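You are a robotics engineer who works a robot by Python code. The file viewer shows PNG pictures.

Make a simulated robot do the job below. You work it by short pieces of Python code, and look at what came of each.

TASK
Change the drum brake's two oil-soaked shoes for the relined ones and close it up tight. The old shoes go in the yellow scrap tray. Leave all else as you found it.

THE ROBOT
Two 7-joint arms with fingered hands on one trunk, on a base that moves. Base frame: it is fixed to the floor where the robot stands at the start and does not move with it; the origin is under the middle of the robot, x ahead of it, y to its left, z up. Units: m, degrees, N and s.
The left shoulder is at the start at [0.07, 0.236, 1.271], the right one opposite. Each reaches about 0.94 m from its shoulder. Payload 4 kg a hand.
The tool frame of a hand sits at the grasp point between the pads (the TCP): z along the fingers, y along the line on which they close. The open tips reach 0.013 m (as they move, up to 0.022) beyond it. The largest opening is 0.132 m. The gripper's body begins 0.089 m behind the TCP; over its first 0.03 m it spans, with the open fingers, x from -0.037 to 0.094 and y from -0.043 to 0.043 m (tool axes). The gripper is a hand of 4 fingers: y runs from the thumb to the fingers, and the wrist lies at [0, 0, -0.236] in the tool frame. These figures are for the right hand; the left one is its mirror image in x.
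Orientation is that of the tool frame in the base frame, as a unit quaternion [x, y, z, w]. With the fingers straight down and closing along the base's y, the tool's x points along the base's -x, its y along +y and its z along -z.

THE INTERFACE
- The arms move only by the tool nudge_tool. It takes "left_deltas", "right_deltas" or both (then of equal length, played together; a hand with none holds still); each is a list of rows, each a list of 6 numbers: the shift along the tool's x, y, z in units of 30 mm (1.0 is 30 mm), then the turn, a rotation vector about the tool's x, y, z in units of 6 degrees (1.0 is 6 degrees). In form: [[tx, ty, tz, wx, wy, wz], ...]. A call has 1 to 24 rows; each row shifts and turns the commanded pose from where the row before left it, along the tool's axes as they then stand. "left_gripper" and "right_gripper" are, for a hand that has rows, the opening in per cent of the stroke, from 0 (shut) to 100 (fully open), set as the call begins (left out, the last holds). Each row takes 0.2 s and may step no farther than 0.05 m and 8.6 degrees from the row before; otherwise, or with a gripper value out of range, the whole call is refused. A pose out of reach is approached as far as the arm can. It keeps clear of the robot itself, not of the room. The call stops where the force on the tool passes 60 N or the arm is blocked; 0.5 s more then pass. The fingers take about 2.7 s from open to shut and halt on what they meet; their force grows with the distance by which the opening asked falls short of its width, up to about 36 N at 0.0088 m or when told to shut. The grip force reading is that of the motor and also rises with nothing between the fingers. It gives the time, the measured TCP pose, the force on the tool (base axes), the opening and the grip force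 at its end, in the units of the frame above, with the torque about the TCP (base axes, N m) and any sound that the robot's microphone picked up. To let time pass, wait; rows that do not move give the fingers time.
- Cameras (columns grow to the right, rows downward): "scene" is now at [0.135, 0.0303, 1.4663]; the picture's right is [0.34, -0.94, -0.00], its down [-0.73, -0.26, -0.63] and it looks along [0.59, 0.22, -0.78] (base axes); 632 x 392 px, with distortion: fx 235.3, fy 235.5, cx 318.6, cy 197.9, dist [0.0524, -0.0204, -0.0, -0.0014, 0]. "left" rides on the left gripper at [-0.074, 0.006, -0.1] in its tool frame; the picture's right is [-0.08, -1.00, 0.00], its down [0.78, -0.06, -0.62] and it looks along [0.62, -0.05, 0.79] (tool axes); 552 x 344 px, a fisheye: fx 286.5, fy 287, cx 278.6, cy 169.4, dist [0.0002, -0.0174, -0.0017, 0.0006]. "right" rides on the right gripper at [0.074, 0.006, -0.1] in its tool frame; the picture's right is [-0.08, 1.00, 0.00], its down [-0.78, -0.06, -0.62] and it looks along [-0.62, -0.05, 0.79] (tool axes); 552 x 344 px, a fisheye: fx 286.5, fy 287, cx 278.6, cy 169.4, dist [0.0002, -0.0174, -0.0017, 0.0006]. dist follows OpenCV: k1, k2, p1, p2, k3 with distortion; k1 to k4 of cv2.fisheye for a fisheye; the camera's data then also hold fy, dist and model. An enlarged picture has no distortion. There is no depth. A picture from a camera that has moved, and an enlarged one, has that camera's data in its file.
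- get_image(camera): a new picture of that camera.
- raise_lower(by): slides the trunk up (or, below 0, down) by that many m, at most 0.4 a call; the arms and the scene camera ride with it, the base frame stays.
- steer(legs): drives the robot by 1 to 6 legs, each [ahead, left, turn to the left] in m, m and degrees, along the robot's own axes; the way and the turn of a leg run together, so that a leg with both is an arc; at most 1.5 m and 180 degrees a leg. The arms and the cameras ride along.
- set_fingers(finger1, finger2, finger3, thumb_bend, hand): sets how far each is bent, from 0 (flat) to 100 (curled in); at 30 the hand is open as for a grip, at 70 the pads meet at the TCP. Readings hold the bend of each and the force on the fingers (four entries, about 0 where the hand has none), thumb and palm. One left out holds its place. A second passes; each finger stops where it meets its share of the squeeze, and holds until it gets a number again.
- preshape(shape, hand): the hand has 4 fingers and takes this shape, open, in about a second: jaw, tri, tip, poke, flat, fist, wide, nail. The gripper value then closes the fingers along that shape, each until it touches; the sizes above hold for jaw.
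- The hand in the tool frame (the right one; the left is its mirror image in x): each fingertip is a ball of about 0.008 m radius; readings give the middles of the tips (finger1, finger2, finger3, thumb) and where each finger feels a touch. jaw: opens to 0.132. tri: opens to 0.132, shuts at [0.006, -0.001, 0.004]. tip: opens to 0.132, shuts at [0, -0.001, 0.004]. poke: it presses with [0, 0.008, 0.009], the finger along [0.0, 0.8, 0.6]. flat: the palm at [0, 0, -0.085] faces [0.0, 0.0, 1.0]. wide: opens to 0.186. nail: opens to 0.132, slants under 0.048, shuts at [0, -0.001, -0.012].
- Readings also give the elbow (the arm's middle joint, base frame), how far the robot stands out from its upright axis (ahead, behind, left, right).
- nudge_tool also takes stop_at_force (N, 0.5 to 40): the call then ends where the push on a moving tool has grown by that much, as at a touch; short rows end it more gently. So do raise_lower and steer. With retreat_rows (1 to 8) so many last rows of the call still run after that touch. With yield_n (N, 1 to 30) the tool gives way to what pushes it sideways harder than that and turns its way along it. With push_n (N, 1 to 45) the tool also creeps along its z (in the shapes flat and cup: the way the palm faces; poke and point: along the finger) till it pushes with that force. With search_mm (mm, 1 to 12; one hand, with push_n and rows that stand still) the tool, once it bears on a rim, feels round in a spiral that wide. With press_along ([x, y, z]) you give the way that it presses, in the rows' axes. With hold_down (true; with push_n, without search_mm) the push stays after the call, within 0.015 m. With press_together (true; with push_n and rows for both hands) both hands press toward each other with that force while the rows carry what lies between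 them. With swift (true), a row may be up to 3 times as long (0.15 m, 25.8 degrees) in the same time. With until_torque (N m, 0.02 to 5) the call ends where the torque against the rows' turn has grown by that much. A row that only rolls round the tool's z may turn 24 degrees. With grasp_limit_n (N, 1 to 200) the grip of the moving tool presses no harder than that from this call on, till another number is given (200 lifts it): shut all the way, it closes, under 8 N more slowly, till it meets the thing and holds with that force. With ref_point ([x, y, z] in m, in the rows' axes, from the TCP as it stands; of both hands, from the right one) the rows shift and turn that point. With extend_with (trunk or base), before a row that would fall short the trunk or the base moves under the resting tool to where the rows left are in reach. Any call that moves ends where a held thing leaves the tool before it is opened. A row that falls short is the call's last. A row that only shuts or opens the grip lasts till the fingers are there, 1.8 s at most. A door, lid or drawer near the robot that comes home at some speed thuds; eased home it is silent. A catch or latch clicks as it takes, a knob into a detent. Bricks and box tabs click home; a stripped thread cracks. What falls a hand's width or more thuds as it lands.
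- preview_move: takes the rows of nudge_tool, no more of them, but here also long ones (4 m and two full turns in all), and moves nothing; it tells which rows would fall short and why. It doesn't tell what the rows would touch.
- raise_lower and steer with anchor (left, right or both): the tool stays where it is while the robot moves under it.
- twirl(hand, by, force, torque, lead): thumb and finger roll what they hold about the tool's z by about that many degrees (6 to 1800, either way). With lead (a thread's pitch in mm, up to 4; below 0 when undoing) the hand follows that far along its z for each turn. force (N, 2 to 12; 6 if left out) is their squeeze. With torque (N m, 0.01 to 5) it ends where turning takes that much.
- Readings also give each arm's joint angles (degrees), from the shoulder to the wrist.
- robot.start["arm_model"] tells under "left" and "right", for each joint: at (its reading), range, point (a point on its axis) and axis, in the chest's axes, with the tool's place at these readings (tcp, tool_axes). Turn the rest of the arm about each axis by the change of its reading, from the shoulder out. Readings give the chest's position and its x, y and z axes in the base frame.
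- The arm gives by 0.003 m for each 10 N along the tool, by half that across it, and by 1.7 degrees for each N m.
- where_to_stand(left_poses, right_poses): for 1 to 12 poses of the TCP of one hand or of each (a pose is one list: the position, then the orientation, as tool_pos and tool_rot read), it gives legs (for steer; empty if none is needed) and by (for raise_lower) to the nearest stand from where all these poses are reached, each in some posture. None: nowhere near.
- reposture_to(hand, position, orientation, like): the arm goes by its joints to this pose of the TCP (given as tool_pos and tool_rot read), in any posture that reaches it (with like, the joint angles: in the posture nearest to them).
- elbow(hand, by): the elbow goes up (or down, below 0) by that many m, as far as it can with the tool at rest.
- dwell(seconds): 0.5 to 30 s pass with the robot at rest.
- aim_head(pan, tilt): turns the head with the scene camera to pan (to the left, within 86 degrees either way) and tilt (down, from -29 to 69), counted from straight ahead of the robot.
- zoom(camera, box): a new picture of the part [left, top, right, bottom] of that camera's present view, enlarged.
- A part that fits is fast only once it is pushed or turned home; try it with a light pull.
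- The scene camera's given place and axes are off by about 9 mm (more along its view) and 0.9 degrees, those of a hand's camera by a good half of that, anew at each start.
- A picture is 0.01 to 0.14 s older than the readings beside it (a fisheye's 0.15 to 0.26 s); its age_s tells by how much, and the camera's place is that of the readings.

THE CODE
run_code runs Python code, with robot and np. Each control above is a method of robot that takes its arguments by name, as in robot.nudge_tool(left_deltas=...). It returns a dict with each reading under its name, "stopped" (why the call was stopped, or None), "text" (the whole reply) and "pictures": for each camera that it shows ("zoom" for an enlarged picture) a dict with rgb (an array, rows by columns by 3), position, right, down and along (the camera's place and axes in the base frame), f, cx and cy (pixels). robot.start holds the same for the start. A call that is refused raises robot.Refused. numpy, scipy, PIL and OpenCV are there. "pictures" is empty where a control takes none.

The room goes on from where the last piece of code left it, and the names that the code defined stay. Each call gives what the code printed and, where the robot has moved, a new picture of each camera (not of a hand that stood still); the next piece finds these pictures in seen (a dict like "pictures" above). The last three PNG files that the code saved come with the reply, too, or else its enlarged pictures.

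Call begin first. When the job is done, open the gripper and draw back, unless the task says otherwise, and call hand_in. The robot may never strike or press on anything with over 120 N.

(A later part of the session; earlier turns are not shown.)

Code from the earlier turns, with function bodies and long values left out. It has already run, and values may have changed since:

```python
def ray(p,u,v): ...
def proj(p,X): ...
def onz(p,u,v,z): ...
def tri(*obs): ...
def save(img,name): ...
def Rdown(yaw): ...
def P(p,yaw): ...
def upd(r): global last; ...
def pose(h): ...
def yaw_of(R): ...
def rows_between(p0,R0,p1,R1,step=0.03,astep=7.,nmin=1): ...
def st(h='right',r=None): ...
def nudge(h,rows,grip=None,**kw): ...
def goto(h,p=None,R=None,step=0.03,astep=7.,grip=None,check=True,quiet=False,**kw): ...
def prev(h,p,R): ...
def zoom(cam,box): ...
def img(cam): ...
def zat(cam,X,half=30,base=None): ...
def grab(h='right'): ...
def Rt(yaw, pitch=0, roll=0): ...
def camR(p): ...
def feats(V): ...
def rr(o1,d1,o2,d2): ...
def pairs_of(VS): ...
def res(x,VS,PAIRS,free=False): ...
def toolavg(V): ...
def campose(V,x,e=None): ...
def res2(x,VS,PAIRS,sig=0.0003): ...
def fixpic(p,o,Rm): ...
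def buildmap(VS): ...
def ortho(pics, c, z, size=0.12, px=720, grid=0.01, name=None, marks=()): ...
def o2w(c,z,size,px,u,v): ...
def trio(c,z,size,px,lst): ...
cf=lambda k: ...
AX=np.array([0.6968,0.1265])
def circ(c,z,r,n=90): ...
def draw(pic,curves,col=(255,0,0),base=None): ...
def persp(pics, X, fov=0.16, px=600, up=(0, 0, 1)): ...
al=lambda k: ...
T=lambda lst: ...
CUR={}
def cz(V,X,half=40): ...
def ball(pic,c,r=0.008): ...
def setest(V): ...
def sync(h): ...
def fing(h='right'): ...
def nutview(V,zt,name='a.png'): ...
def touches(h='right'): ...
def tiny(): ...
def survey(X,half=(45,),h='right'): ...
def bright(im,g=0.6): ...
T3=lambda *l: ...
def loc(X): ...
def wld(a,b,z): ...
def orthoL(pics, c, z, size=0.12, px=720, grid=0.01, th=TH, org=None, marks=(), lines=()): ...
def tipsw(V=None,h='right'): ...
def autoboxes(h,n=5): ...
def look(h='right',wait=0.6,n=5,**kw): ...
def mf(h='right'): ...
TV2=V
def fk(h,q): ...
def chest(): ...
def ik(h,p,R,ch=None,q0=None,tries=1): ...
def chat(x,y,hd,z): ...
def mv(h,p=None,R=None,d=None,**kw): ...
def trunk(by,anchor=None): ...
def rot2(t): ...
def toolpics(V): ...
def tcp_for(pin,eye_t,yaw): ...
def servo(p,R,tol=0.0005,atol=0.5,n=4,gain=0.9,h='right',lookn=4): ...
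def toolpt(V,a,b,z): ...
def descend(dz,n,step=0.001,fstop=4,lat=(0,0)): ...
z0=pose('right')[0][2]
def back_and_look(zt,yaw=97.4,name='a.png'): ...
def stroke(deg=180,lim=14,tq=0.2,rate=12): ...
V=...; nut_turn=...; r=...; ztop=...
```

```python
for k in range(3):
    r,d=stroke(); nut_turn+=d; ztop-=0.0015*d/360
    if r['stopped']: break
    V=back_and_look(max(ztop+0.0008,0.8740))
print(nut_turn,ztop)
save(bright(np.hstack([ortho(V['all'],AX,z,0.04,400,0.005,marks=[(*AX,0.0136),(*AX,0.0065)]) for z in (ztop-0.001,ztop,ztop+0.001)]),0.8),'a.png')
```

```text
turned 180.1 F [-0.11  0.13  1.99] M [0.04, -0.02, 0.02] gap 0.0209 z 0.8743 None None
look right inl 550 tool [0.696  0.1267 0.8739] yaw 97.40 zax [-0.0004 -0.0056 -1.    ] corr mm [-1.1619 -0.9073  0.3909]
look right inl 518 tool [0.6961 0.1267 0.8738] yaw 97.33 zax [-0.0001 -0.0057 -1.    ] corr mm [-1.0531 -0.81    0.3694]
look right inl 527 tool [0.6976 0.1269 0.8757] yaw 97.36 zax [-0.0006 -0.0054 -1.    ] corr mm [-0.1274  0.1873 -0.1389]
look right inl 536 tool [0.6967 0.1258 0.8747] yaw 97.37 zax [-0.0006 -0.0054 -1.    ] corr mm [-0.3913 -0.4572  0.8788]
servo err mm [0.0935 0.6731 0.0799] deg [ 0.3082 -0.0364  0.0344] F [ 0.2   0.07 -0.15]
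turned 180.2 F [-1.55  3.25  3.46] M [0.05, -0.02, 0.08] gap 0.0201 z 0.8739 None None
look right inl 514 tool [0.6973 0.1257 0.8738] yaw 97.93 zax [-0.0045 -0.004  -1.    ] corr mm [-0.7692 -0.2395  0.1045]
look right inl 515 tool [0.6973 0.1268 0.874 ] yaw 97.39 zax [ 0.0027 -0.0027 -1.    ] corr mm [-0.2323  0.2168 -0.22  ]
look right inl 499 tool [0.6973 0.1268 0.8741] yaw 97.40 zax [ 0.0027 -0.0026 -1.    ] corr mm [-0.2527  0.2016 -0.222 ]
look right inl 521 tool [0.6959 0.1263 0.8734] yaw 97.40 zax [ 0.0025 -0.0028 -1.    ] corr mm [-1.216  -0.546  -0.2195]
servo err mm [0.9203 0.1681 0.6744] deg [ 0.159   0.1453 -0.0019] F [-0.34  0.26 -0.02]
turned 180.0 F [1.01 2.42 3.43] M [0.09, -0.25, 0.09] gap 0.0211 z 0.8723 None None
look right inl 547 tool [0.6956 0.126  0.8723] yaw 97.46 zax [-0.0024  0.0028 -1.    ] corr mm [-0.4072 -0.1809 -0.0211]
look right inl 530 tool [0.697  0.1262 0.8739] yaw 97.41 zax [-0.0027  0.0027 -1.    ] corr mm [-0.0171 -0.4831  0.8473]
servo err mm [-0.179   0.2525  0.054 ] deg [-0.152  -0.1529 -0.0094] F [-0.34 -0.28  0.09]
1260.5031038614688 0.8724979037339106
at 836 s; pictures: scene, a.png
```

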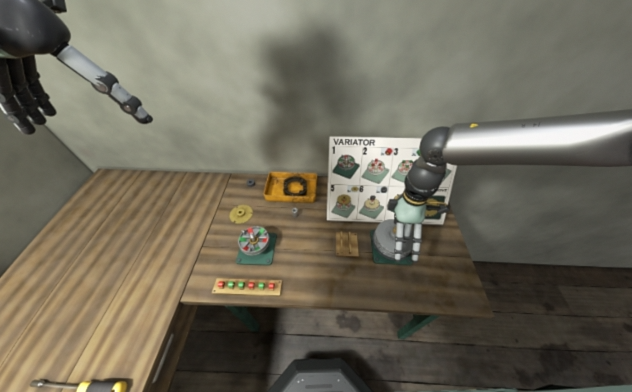

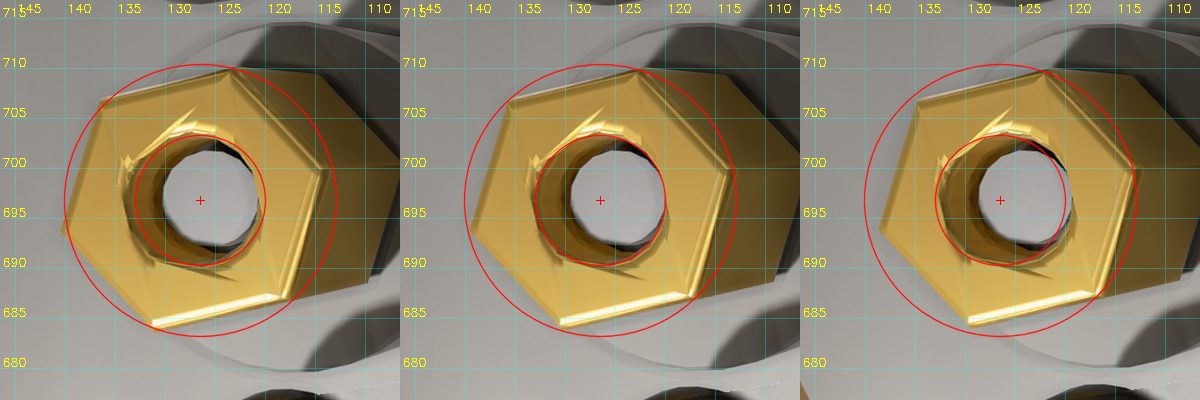

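```python
mv('right',d=[0,0,0.0002],R=Rdown(103),quiet=True)
nudge('right',[[0,0,0,0,0,-2.5]]*4); st()
nudge('right',[[0]*6]*10,grip=0,grasp_limit_n=22); st(); fing(); touches()
y0=yaw_of(pose('right')[1]); tot=0
def turnstep(deg,rate=3,tq=0.2,lead=0.0):
    global tot,y0
    n=int(round(deg/rate))
    r=nudge('right',[[0,0,lead*rate/360/0.03,0,0,rate/6]]*n+[[0]*6]*2,until_torque=tq)
    y=yaw_of(pose('right')[1]); tot+=((y0-y+180)%360-180); y0=y
    print('tot',round(tot,1),'yaw',round(y,1),'F',mf(),'M',r['right_moment'],'gap',r['right_finger_gap'],'z',r['right_tool_pos'][2],r['stopped'],r.get('sound'))
    return r
for deg in [60,40,20,20,20,15,15,15,15,15]:
    r=turnstep(deg,rate=5,tq=0.15,lead=0.001)
    if r['stopped'] or r['right_moment'][2]>0.17: break
sync('right'); V=look(n=3); z=cz(V,[*AX,0.867],60); save(z['rgb'],'a.png')
```

```text
t=838.4 right pos [0.6975 0.1275 0.8742] yaw 163.3 zax [ 0.008  0.001 -1.   ] F [-0.1, 0.7, 0.1] M [-0.02, 0.02, 0.01] gap 0.0401 grip 0.2 J [100.6, 40.0, -126.5, 101.2, -59.1, 1.9, -91.9] stopped None 
t=841.7 right pos [0.6974 0.1274 0.8737] yaw 163.2 zax [ 0.008 -0.001 -1.   ] F [0.3, 0.9, 0.3] M [-0.01, 0.03, -0.01] gap 0.0213 grip 22.1 J [100.5, 39.9, -126.5, 101.2, -59.2, 1.9, -91.7] stopped None 
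tips [[0.0225, 0.0774, 0.0042], [-0.0003, 0.0173, 0.0043], [-0.0229, 0.0783, 0.0042], [-0.0001, -0.0188, 0.0029]] ff [0.1, 19.3, 0.0, 0.0, 19.5, 0.1] gap 0.0213 grip 22.1 bend [27.0, 65.0, 26.0, 64.0]
{'right_touch': [None, [0.0, 0.0118, 0.0037], None, [0.001, -0.0113, 0.0029]]}
tot 60.0 yaw 103.2 F [-0.63  2.97  0.3 ] M [-0.03, 0.08, 0.02] gap 0.021 z 0.8728 None None
tot 100.0 yaw 63.2 F [ 1.42  2.76 -0.18] M [0.03, 0.06, 0.03] gap 0.021 z 0.8729 None None
tot 120.0 yaw 43.2 F [-0.41  2.22  0.36] M [0.03, 0.06, 0.03] gap 0.021 z 0.8728 None None
tot 139.8 yaw 23.4 F [2.5  0.93 0.2 ] M [0.09, 0.04, 0.04] gap 0.021 z 0.8728 None None
tot 160.0 yaw 3.2 F [ 1.34  0.52 -0.13] M [0.04, 0.0, 0.06] gap 0.0213 z 0.8726 None None
tot 174.9 yaw -11.7 F [1.3  0.77 0.22] M [0.07, -0.04, 0.02] gap 0.0213 z 0.8726 None None
tot 190.0 yaw -26.8 F [ 1.74 -0.52  0.47] M [0.05, -0.02, 0.13] gap 0.0213 z 0.8725 None None
tot 204.7 yaw -41.5 F [0.73 0.03 0.04] M [0.07, 0.01, 0.17] gap 0.0213 z 0.8726 None None
tot 219.7 yaw -56.5 F [ 0.79 -1.12  0.61] M [0.07, -0.05, 0.25] gap 0.0215 z 0.8726 None None
look right inl 386 tool [0.697  0.1267 0.8733] yaw -56.43 zax [ 0.0047  0.0013 -1.    ] corr mm [-0.2287 -0.0808  0.5901]
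at 856 s; pictures: scene, right, a.png
```

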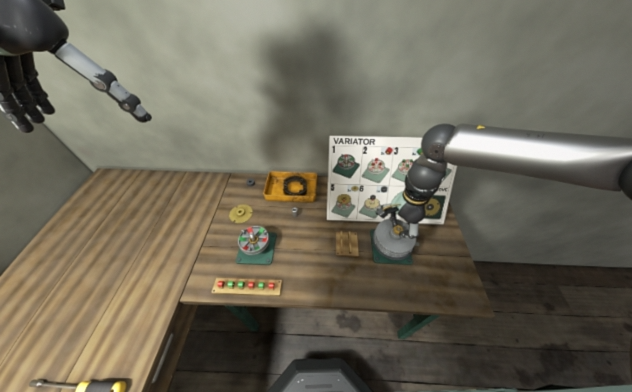

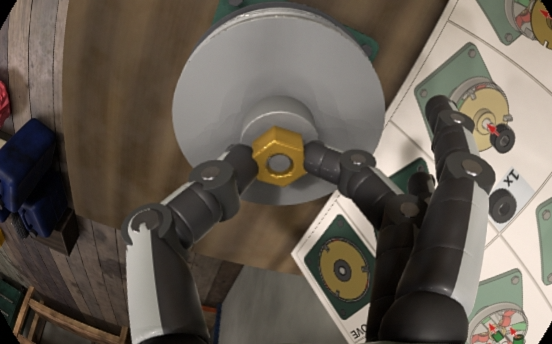

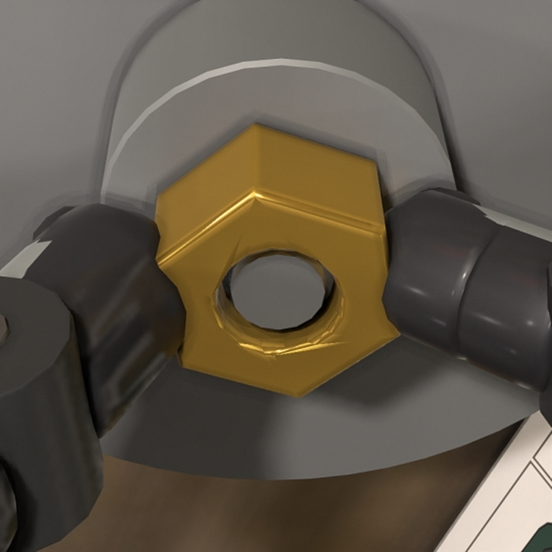

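```python
nudge('right',[[0,0,0,0,0,-0.6]]*2); 
nudge('right',[[0]*6]*8,grip=31)
y=yaw_of(pose('right')[1]); n=5; nudge('right',[[0,0,0,0,0,-(11.5-y)/n/6]]*n); sync('right')
V=look(); setest(V); z=cz(V,[*AX,0.867],45)
def hexl(th,r=0.0136,c=AX): return np.array([[c[0]+r*np.cos(np.radians(th+60*k)),c[1]+r*np.sin(np.radians(th+60*k))] for k in range(7)])
def nutcheck(V,ths=(8.5,),name='a.png'):
    ims=[orthoL(v,[0,0],0.8716,0.036,540,0.005,th=0,lines=[hexl(8.5,c=[0,0])]) for v in (al(1),V['all'])]
    save(bright(np.hstack(ims),0.8),name)
nutcheck(V)
```

```text
look right inl 689 tool [0.6963 0.1271 0.8736] yaw 11.36 zax [ 0.0068 -0.0008 -1.    ] corr mm [-1.1023 -0.2363 -0.293 ]
at 862 s; pictures: scene, right, a.png
```

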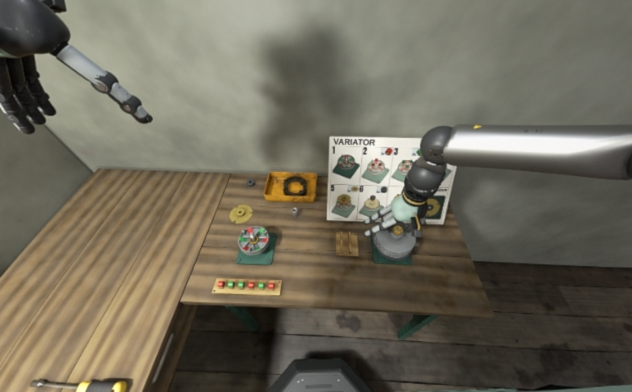

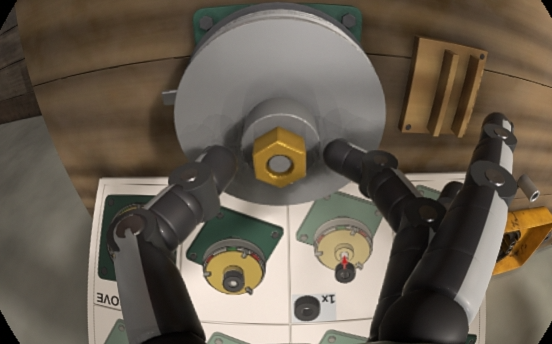

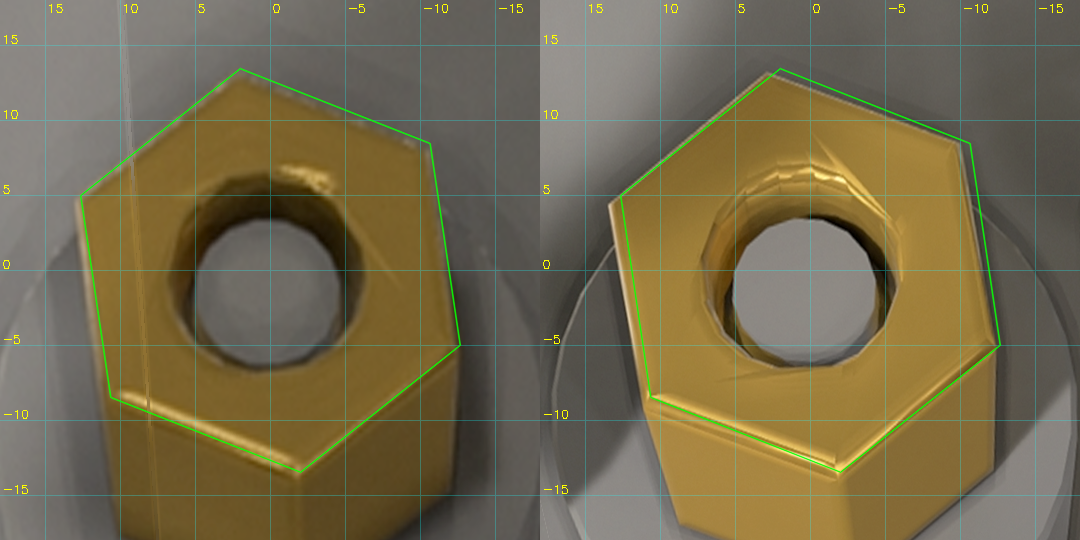

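```python
mv('right',[*AX,0.8733],10.0,quiet=True)
nudge('right',[[0]*6]*12,grip=0,grasp_limit_n=32); upd(robot.dwell(seconds=1.0)); st(); fing(); touches()
y0=yaw_of(pose('right')[1]); tot=0
for k in range(8):
    r=turnstep(3,rate=1.5,tq=0.3)
    if r['stopped'] or r['right_moment'][2]>0.35 or r.get('sound'): break
sync('right'); V=look(n=3); z=cz(V,[*AX,0.867],45); nutcheck(V)
```

```text
t=867.6 right pos [0.6969 0.1248 0.8724] yaw 10.1 zax [-0.007  0.007 -1.   ] F [-0.3, -1.1, 0.9] M [0.34, 0.06, -0.03] gap 0.0247 grip 31.8 J [93.0, 43.4, -114.5, 99.4, -67.2, -1.1, 57.3] stopped None 
tips [[0.0223, 0.0886, -0.0007], [-0.0001, 0.021, 0.0058], [-0.023, 0.0873, -0.0003], [0.0, -0.017, 0.0015]] ff [0.1, 27.4, 0.1, 0.0, 27.9, 0.0] gap 0.0247 grip 31.8 bend [15.0, 62.0, 16.0, 64.0]
{'right_touch': [None, [0.0019, 0.0207, 0.0139], None, [-0.0003, -0.0124, 0.0029]]}
tot 2.9 yaw 7.2 F [-2.21 -2.26  0.27] M [0.24, 0.14, 0.19] gap 0.0246 z 0.8723 None None
tot 5.4 yaw 4.7 F [-2.29 -0.96 -0.05] M [0.29, 0.1, 0.34] gap 0.0245 z 0.8723 None None
tot 8.3 yaw 1.8 F [-2.66 -0.81 -0.25] M [0.33, 0.09, 0.41] gap 0.0246 z 0.8723 None None
look right inl 493 tool [0.6964 0.1255 0.8728] yaw 1.82 zax [-0.007   0.0038 -1.    ] corr mm [-0.3224  0.2238  0.274 ]
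at 871 s; pictures: scene, right, a.png
```

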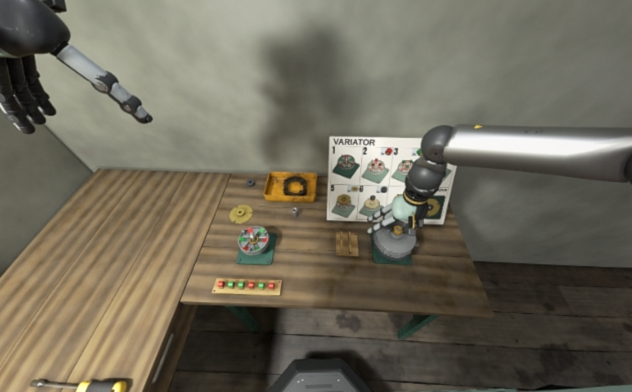

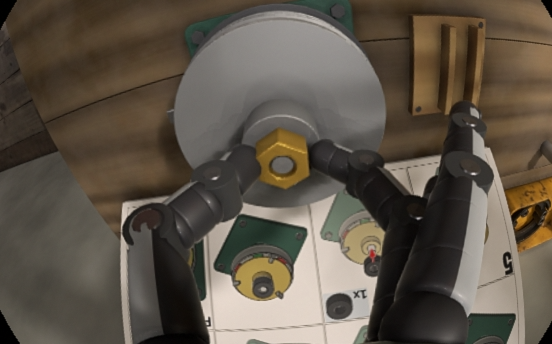

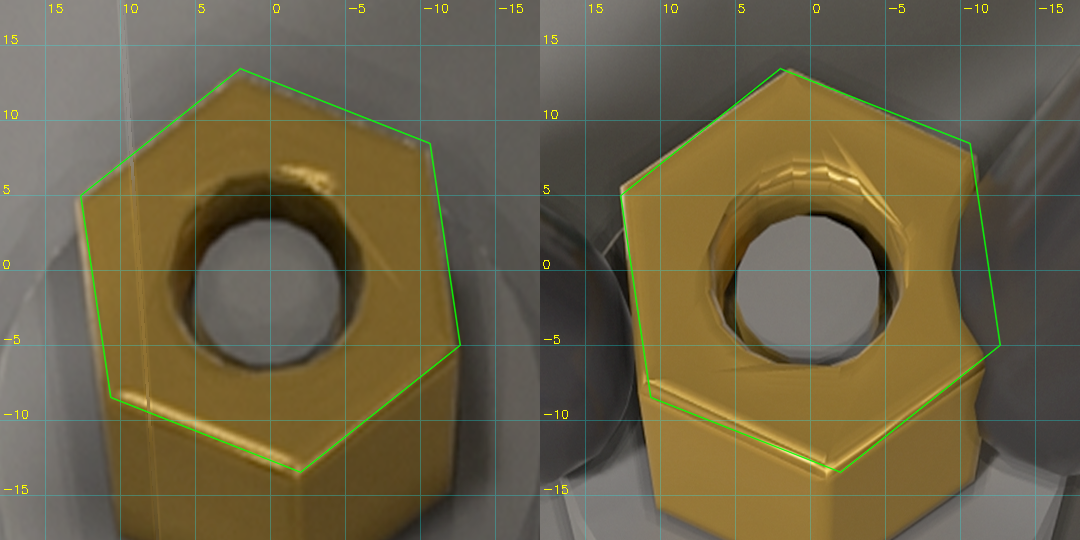

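```python
nudge('right',[[0,0,0,0,0,-0.35]]+[[0]*6]); st()
nudge('right',[[0]*6]*10,grip=34); fing(); sync('right')
mv('right',d=[0,0,0.012],step=0.004)
V=look(); setest(V); z=cz(V,[*AX,0.867],45); nutcheck(V)
mv('right',d=[0,0,0.05],step=0.012)
mv('right',[0.62,0.33,0.94],Rt(-70),grip=100)
V=survey([*AX,0.82]); F1=V
save(np.hstack([persp(v,[*AX,0.81],0.2,650)['rgb'] for v in (al(3),V['all'])]),'b.png')
```

```text
t=871.4 right pos [0.6971 0.1247 0.8723] yaw 3.3 zax [-0.002  0.006 -1.   ] F [-2.4, 0.0, 0.1] M [0.3, 0.1, 0.08] gap 0.0245 grip 31.5 J [92.1, 43.5, -113.2, 99.1, -68.1, -1.7, 63.9] stopped None 
tips [[0.0222, 0.1027, -0.0117], [-0.0002, 0.0309, 0.0058], [-0.0231, 0.103, -0.012], [0.0, -0.0311, 0.0028]] ff [0.0, 0.0, 0.0, 0.0, 0.0, 0.0] gap 0.0445 grip 0.0 bend [0.0, 56.0, 1.0, 56.0]
t=875.4 right pos [0.6967 0.1256 0.8862] yaw 3.1 zax [-0.002 -0.    -1.   ] F [0.8, 0.6, -0.1] M [-0.04, 0.01, 0.0] gap 0.0445 grip 0.2 J [93.4, 43.8, -112.5, 100.2, -69.7, -1.1, 64.7] stopped None 
look right inl 848 tool [0.6966 0.1259 0.8851] yaw 3.06 zax [-0.002  -0.0012 -1.    ] corr mm [-0.1723 -0.265  -0.5972]
t=877.4 right pos [0.6978 0.1272 0.9368] yaw 3.1 zax [ 0.  0. -1.] F [-0.4, -0.7, 0.3] M [0.0, -0.02, 0.0] gap 0.0445 grip 0.1 J [99.6, 44.3, -113.5, 103.0, -72.2, 2.9, 66.8] stopped None 
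t=880.2 right pos [0.6198 0.3313 0.9388] yaw -69.8 zax [-0.004  0.001 -1.   ] F [-0.1, -0.6, -0.9] M [0.02, 0.02, -0.02] gap 0.1316 grip 0.1 J [97.6, 15.4, -109.0, 100.4, -71.9, 4.2, 166.5] stopped None 
look right inl 439 tool [0.6198 0.3311 0.9386] yaw -69.82 zax [-0.0044  0.0004 -1.    ] corr mm [ 0.7369 -0.6536 -0.2718]
at 881 s; pictures: scene, right, a.png, b.png
```

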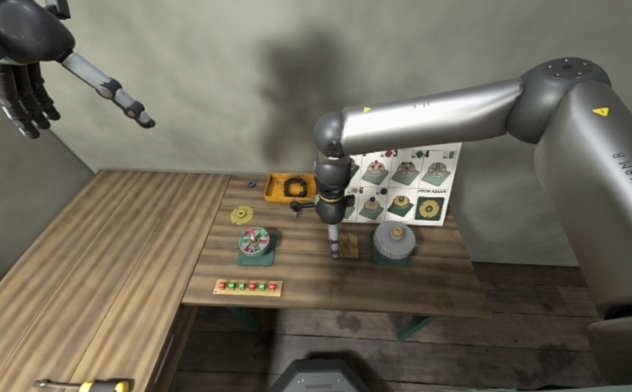

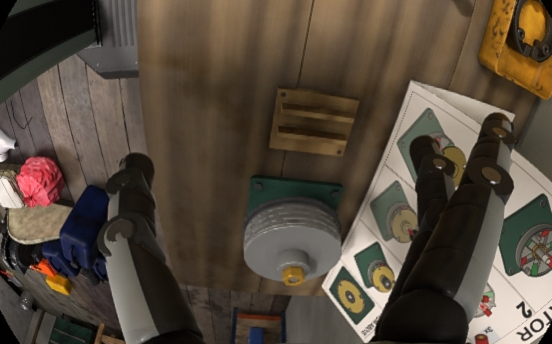

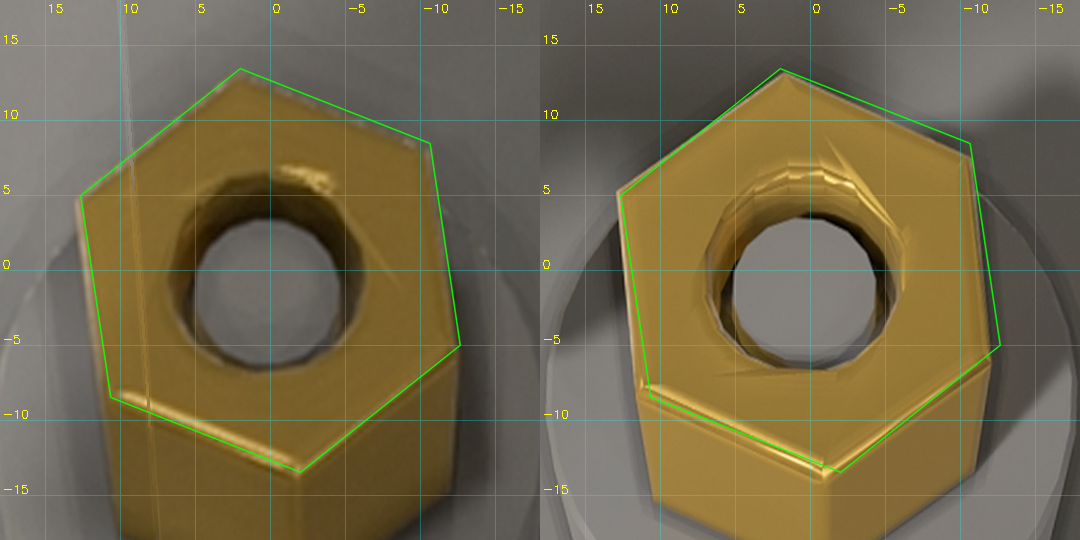

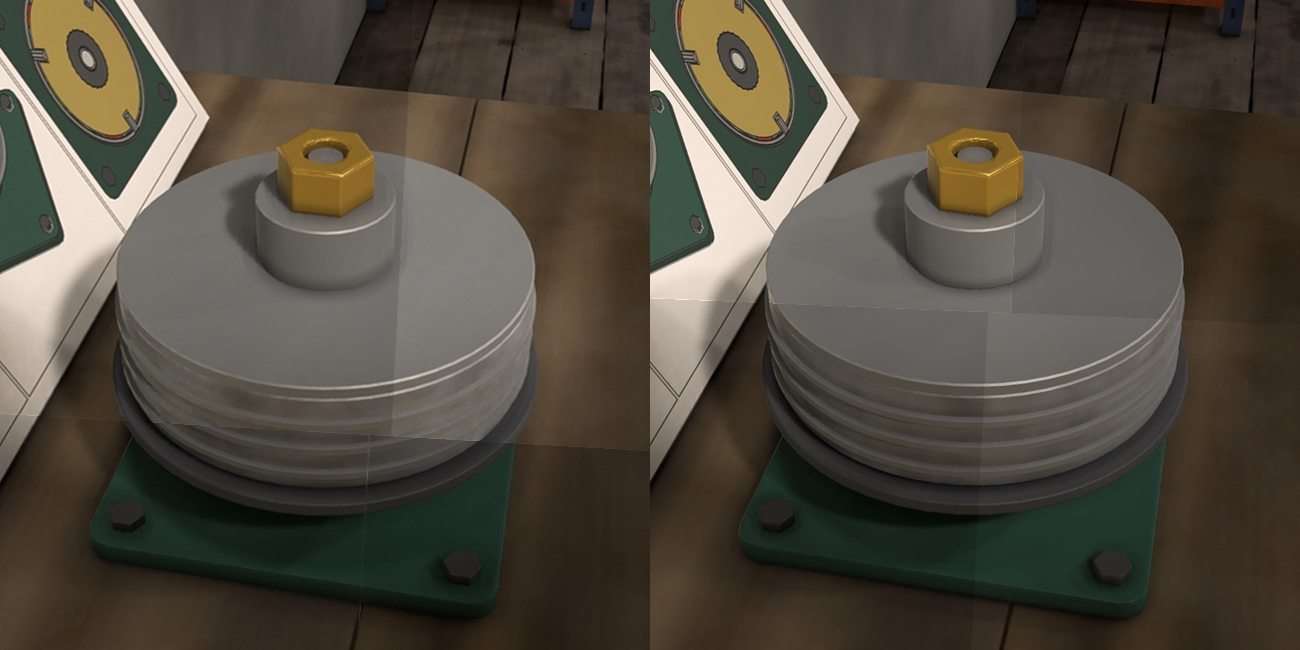

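```python
mv('right',[0.70,0.33,0.95],Rt(40,0),grip=78)
V=look(n=4); setest(V); V['all']+=[cz(V,[0.86,0.50,0.76],75)]
save(bright(np.hstack([ortho(v['all'],[0.85,0.52],0.79,0.3,600,0.02) for v in (TV2,V)]),0.85),'a.png')
mv('right',[0.60,0.15,1.03],8.4)
upd(robot.preshape(shape='jaw',hand='right'))
mv('right',[0.60,-0.05,1.08],8.4,grip=100,hold=4)
upd(robot.dwell(seconds=1.5))
z=zoom('scene',[190,130,500,320]); save(z['rgb'],'b.png')
```

```text
t=884.5 right pos [0.7001 0.3285 0.9516] yaw 39.8 zax [ 0.002 -0.006 -1.   ] F [1.0, 0.1, -0.6] M [-0.05, 0.03, 0.0] gap 0.1004 grip 0.1 J [108.7, 8.7, -127.0, 87.5, -57.0, 19.5, 50.9] stopped None 
look right inl 1044 tool [0.7011 0.3284 0.9518] yaw 39.81 zax [ 0.003  -0.0065 -1.    ] corr mm [ 0.4472 -0.1008  0.1934]
t=887.2 right pos [0.6015 0.1509 1.0268] yaw 8.5 zax [-0.002  0.006 -1.   ] F [-0.4, 0.7, 0.2] M [-0.02, -0.02, 0.02] gap 0.1004 grip 0.1 J [124.1, 42.7, -125.0, 127.7, -66.6, 12.9, 83.7] stopped None 
!! off by 0.0129
t=890.0 right pos [ 0.6006 -0.0387  1.0738] yaw 8.6 zax [-0.003  0.008 -1.   ] F [0.7, 0.7, 0.3] M [-0.03, -0.02, 0.01] gap 0.1312 grip 0.1 J [152.9, 71.9, -145.9, 127.4, -84.2, 16.3, 51.2] stopped None 
Traceback (most recent call last):
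  File "code110", line 7, in <module>
    mv('right',[0.60,-0.05,1.08],8.4,grip=100,hold=4)
    ~~^^^^^^^^^^^^^^^^^^^^^^^^^^^^^^^^^^^^^^^^^^^^^^^
  File "code56", line 6, in mv
    if not r['stopped'] and 'push_n' not in kw and np.linalg.norm(pose(h)[0]-tgt)>0.009: raise RuntimeError('fell short: '+r['text'][-300:])
                                                                                         ^^^^^^^^^^^^^^^^^^^^^^^^^^^^^^^^^^^^^^^^^^^^^^^^^^^
RuntimeError: fell short: 120.0, -220.0]
trunk travel left (down, up): [-0.783, 0.157]
robot x, y, heading: [0.1413, 0.2634, 12.4]
stands out: [0.568, 0.288, 0.503, 0.642]
chest position: [0.1435, 0.2647, 1.3044]
chest axes: [[0.9775, 0.211, -0.0025], [-0.211, 0.9775, 0.0005], [0.0026, 0.0, 1.0]]
head pan, tilt: [-2.0, 52.1]
at 890 s; pictures: scene, right, a.png
```

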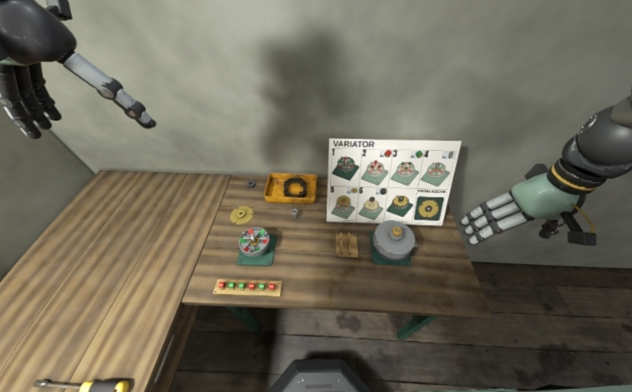

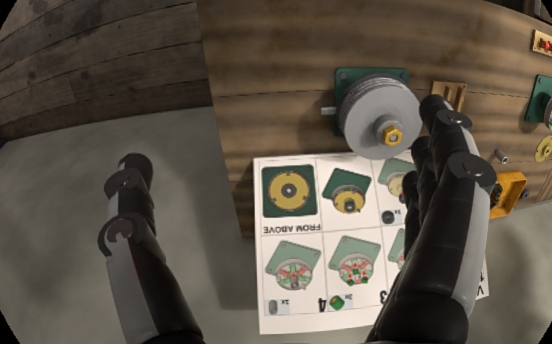

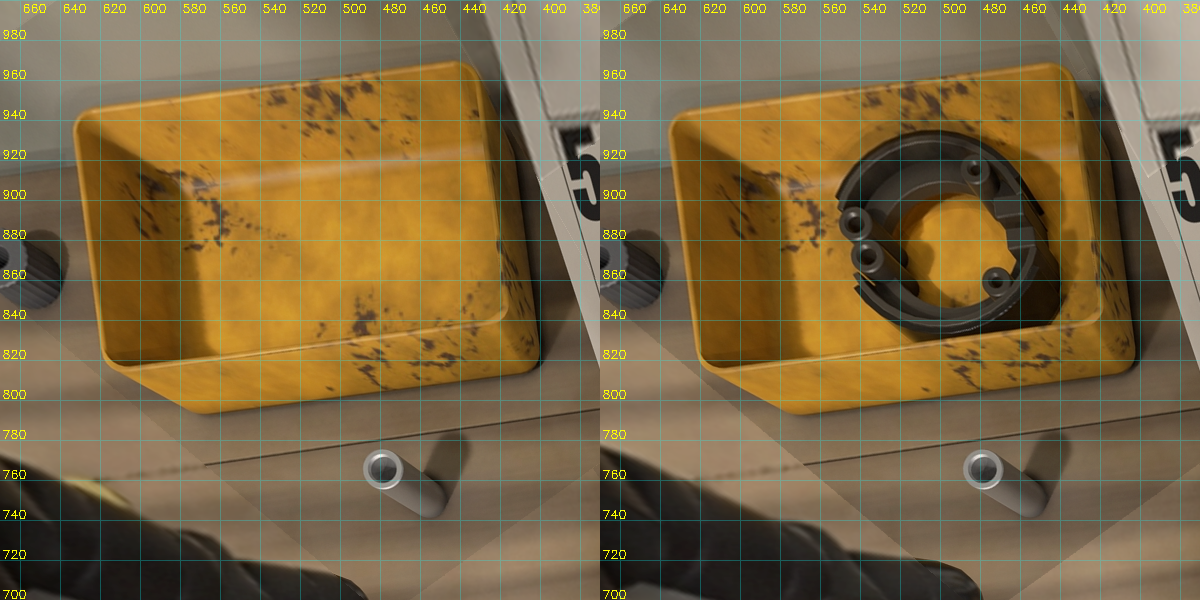

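```python
upd(robot.dwell(seconds=2)); st(); st('left')
z=zoom('scene',[190,130,500,320]); save(z['rgb'],'b.png')
```

```text
t=892.0 right pos [ 0.6002 -0.039   1.0738] yaw 8.5 zax [-0.     0.006 -1.   ] F [-0.1, -0.7, 0.1] M [-0.01, -0.02, 0.03] gap 0.1312 grip 0.0 J [152.9, 72.0, -145.8, 127.6, -84.3, 16.2, 51.3] stopped None 
t=892.0 left pos [0.5284 0.6833 1.2929] yaw 12.2 zax [-0.002 -0.002 -1.   ] F [-0.6, 0.9, 0.1] M [0.03, 0.0, -0.01] gap 0.132 grip 0.0 J [-16.4, 145.1, 33.1, 101.2, -81.5, 51.6, -139.8] stopped None
at 892 s; pictures: scene, b.png
```

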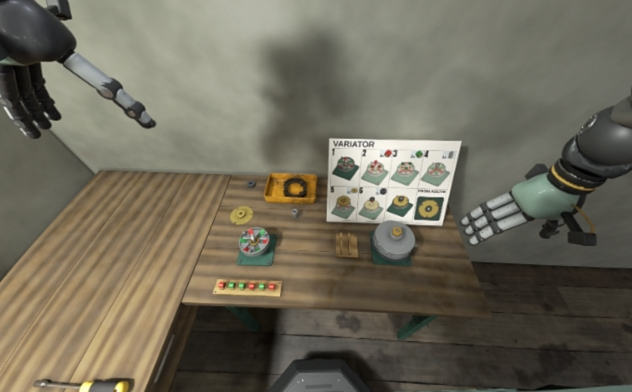

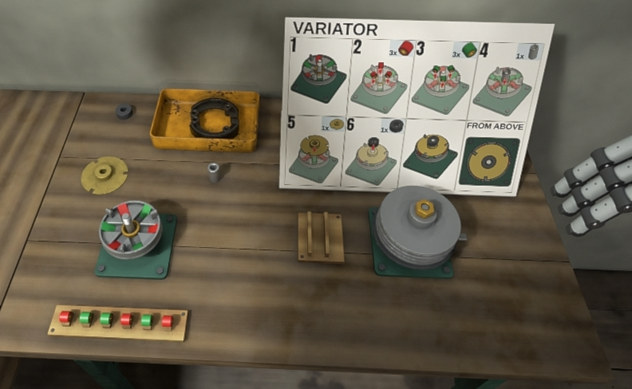

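Request:
hand_in()

```text
Handed in.
```

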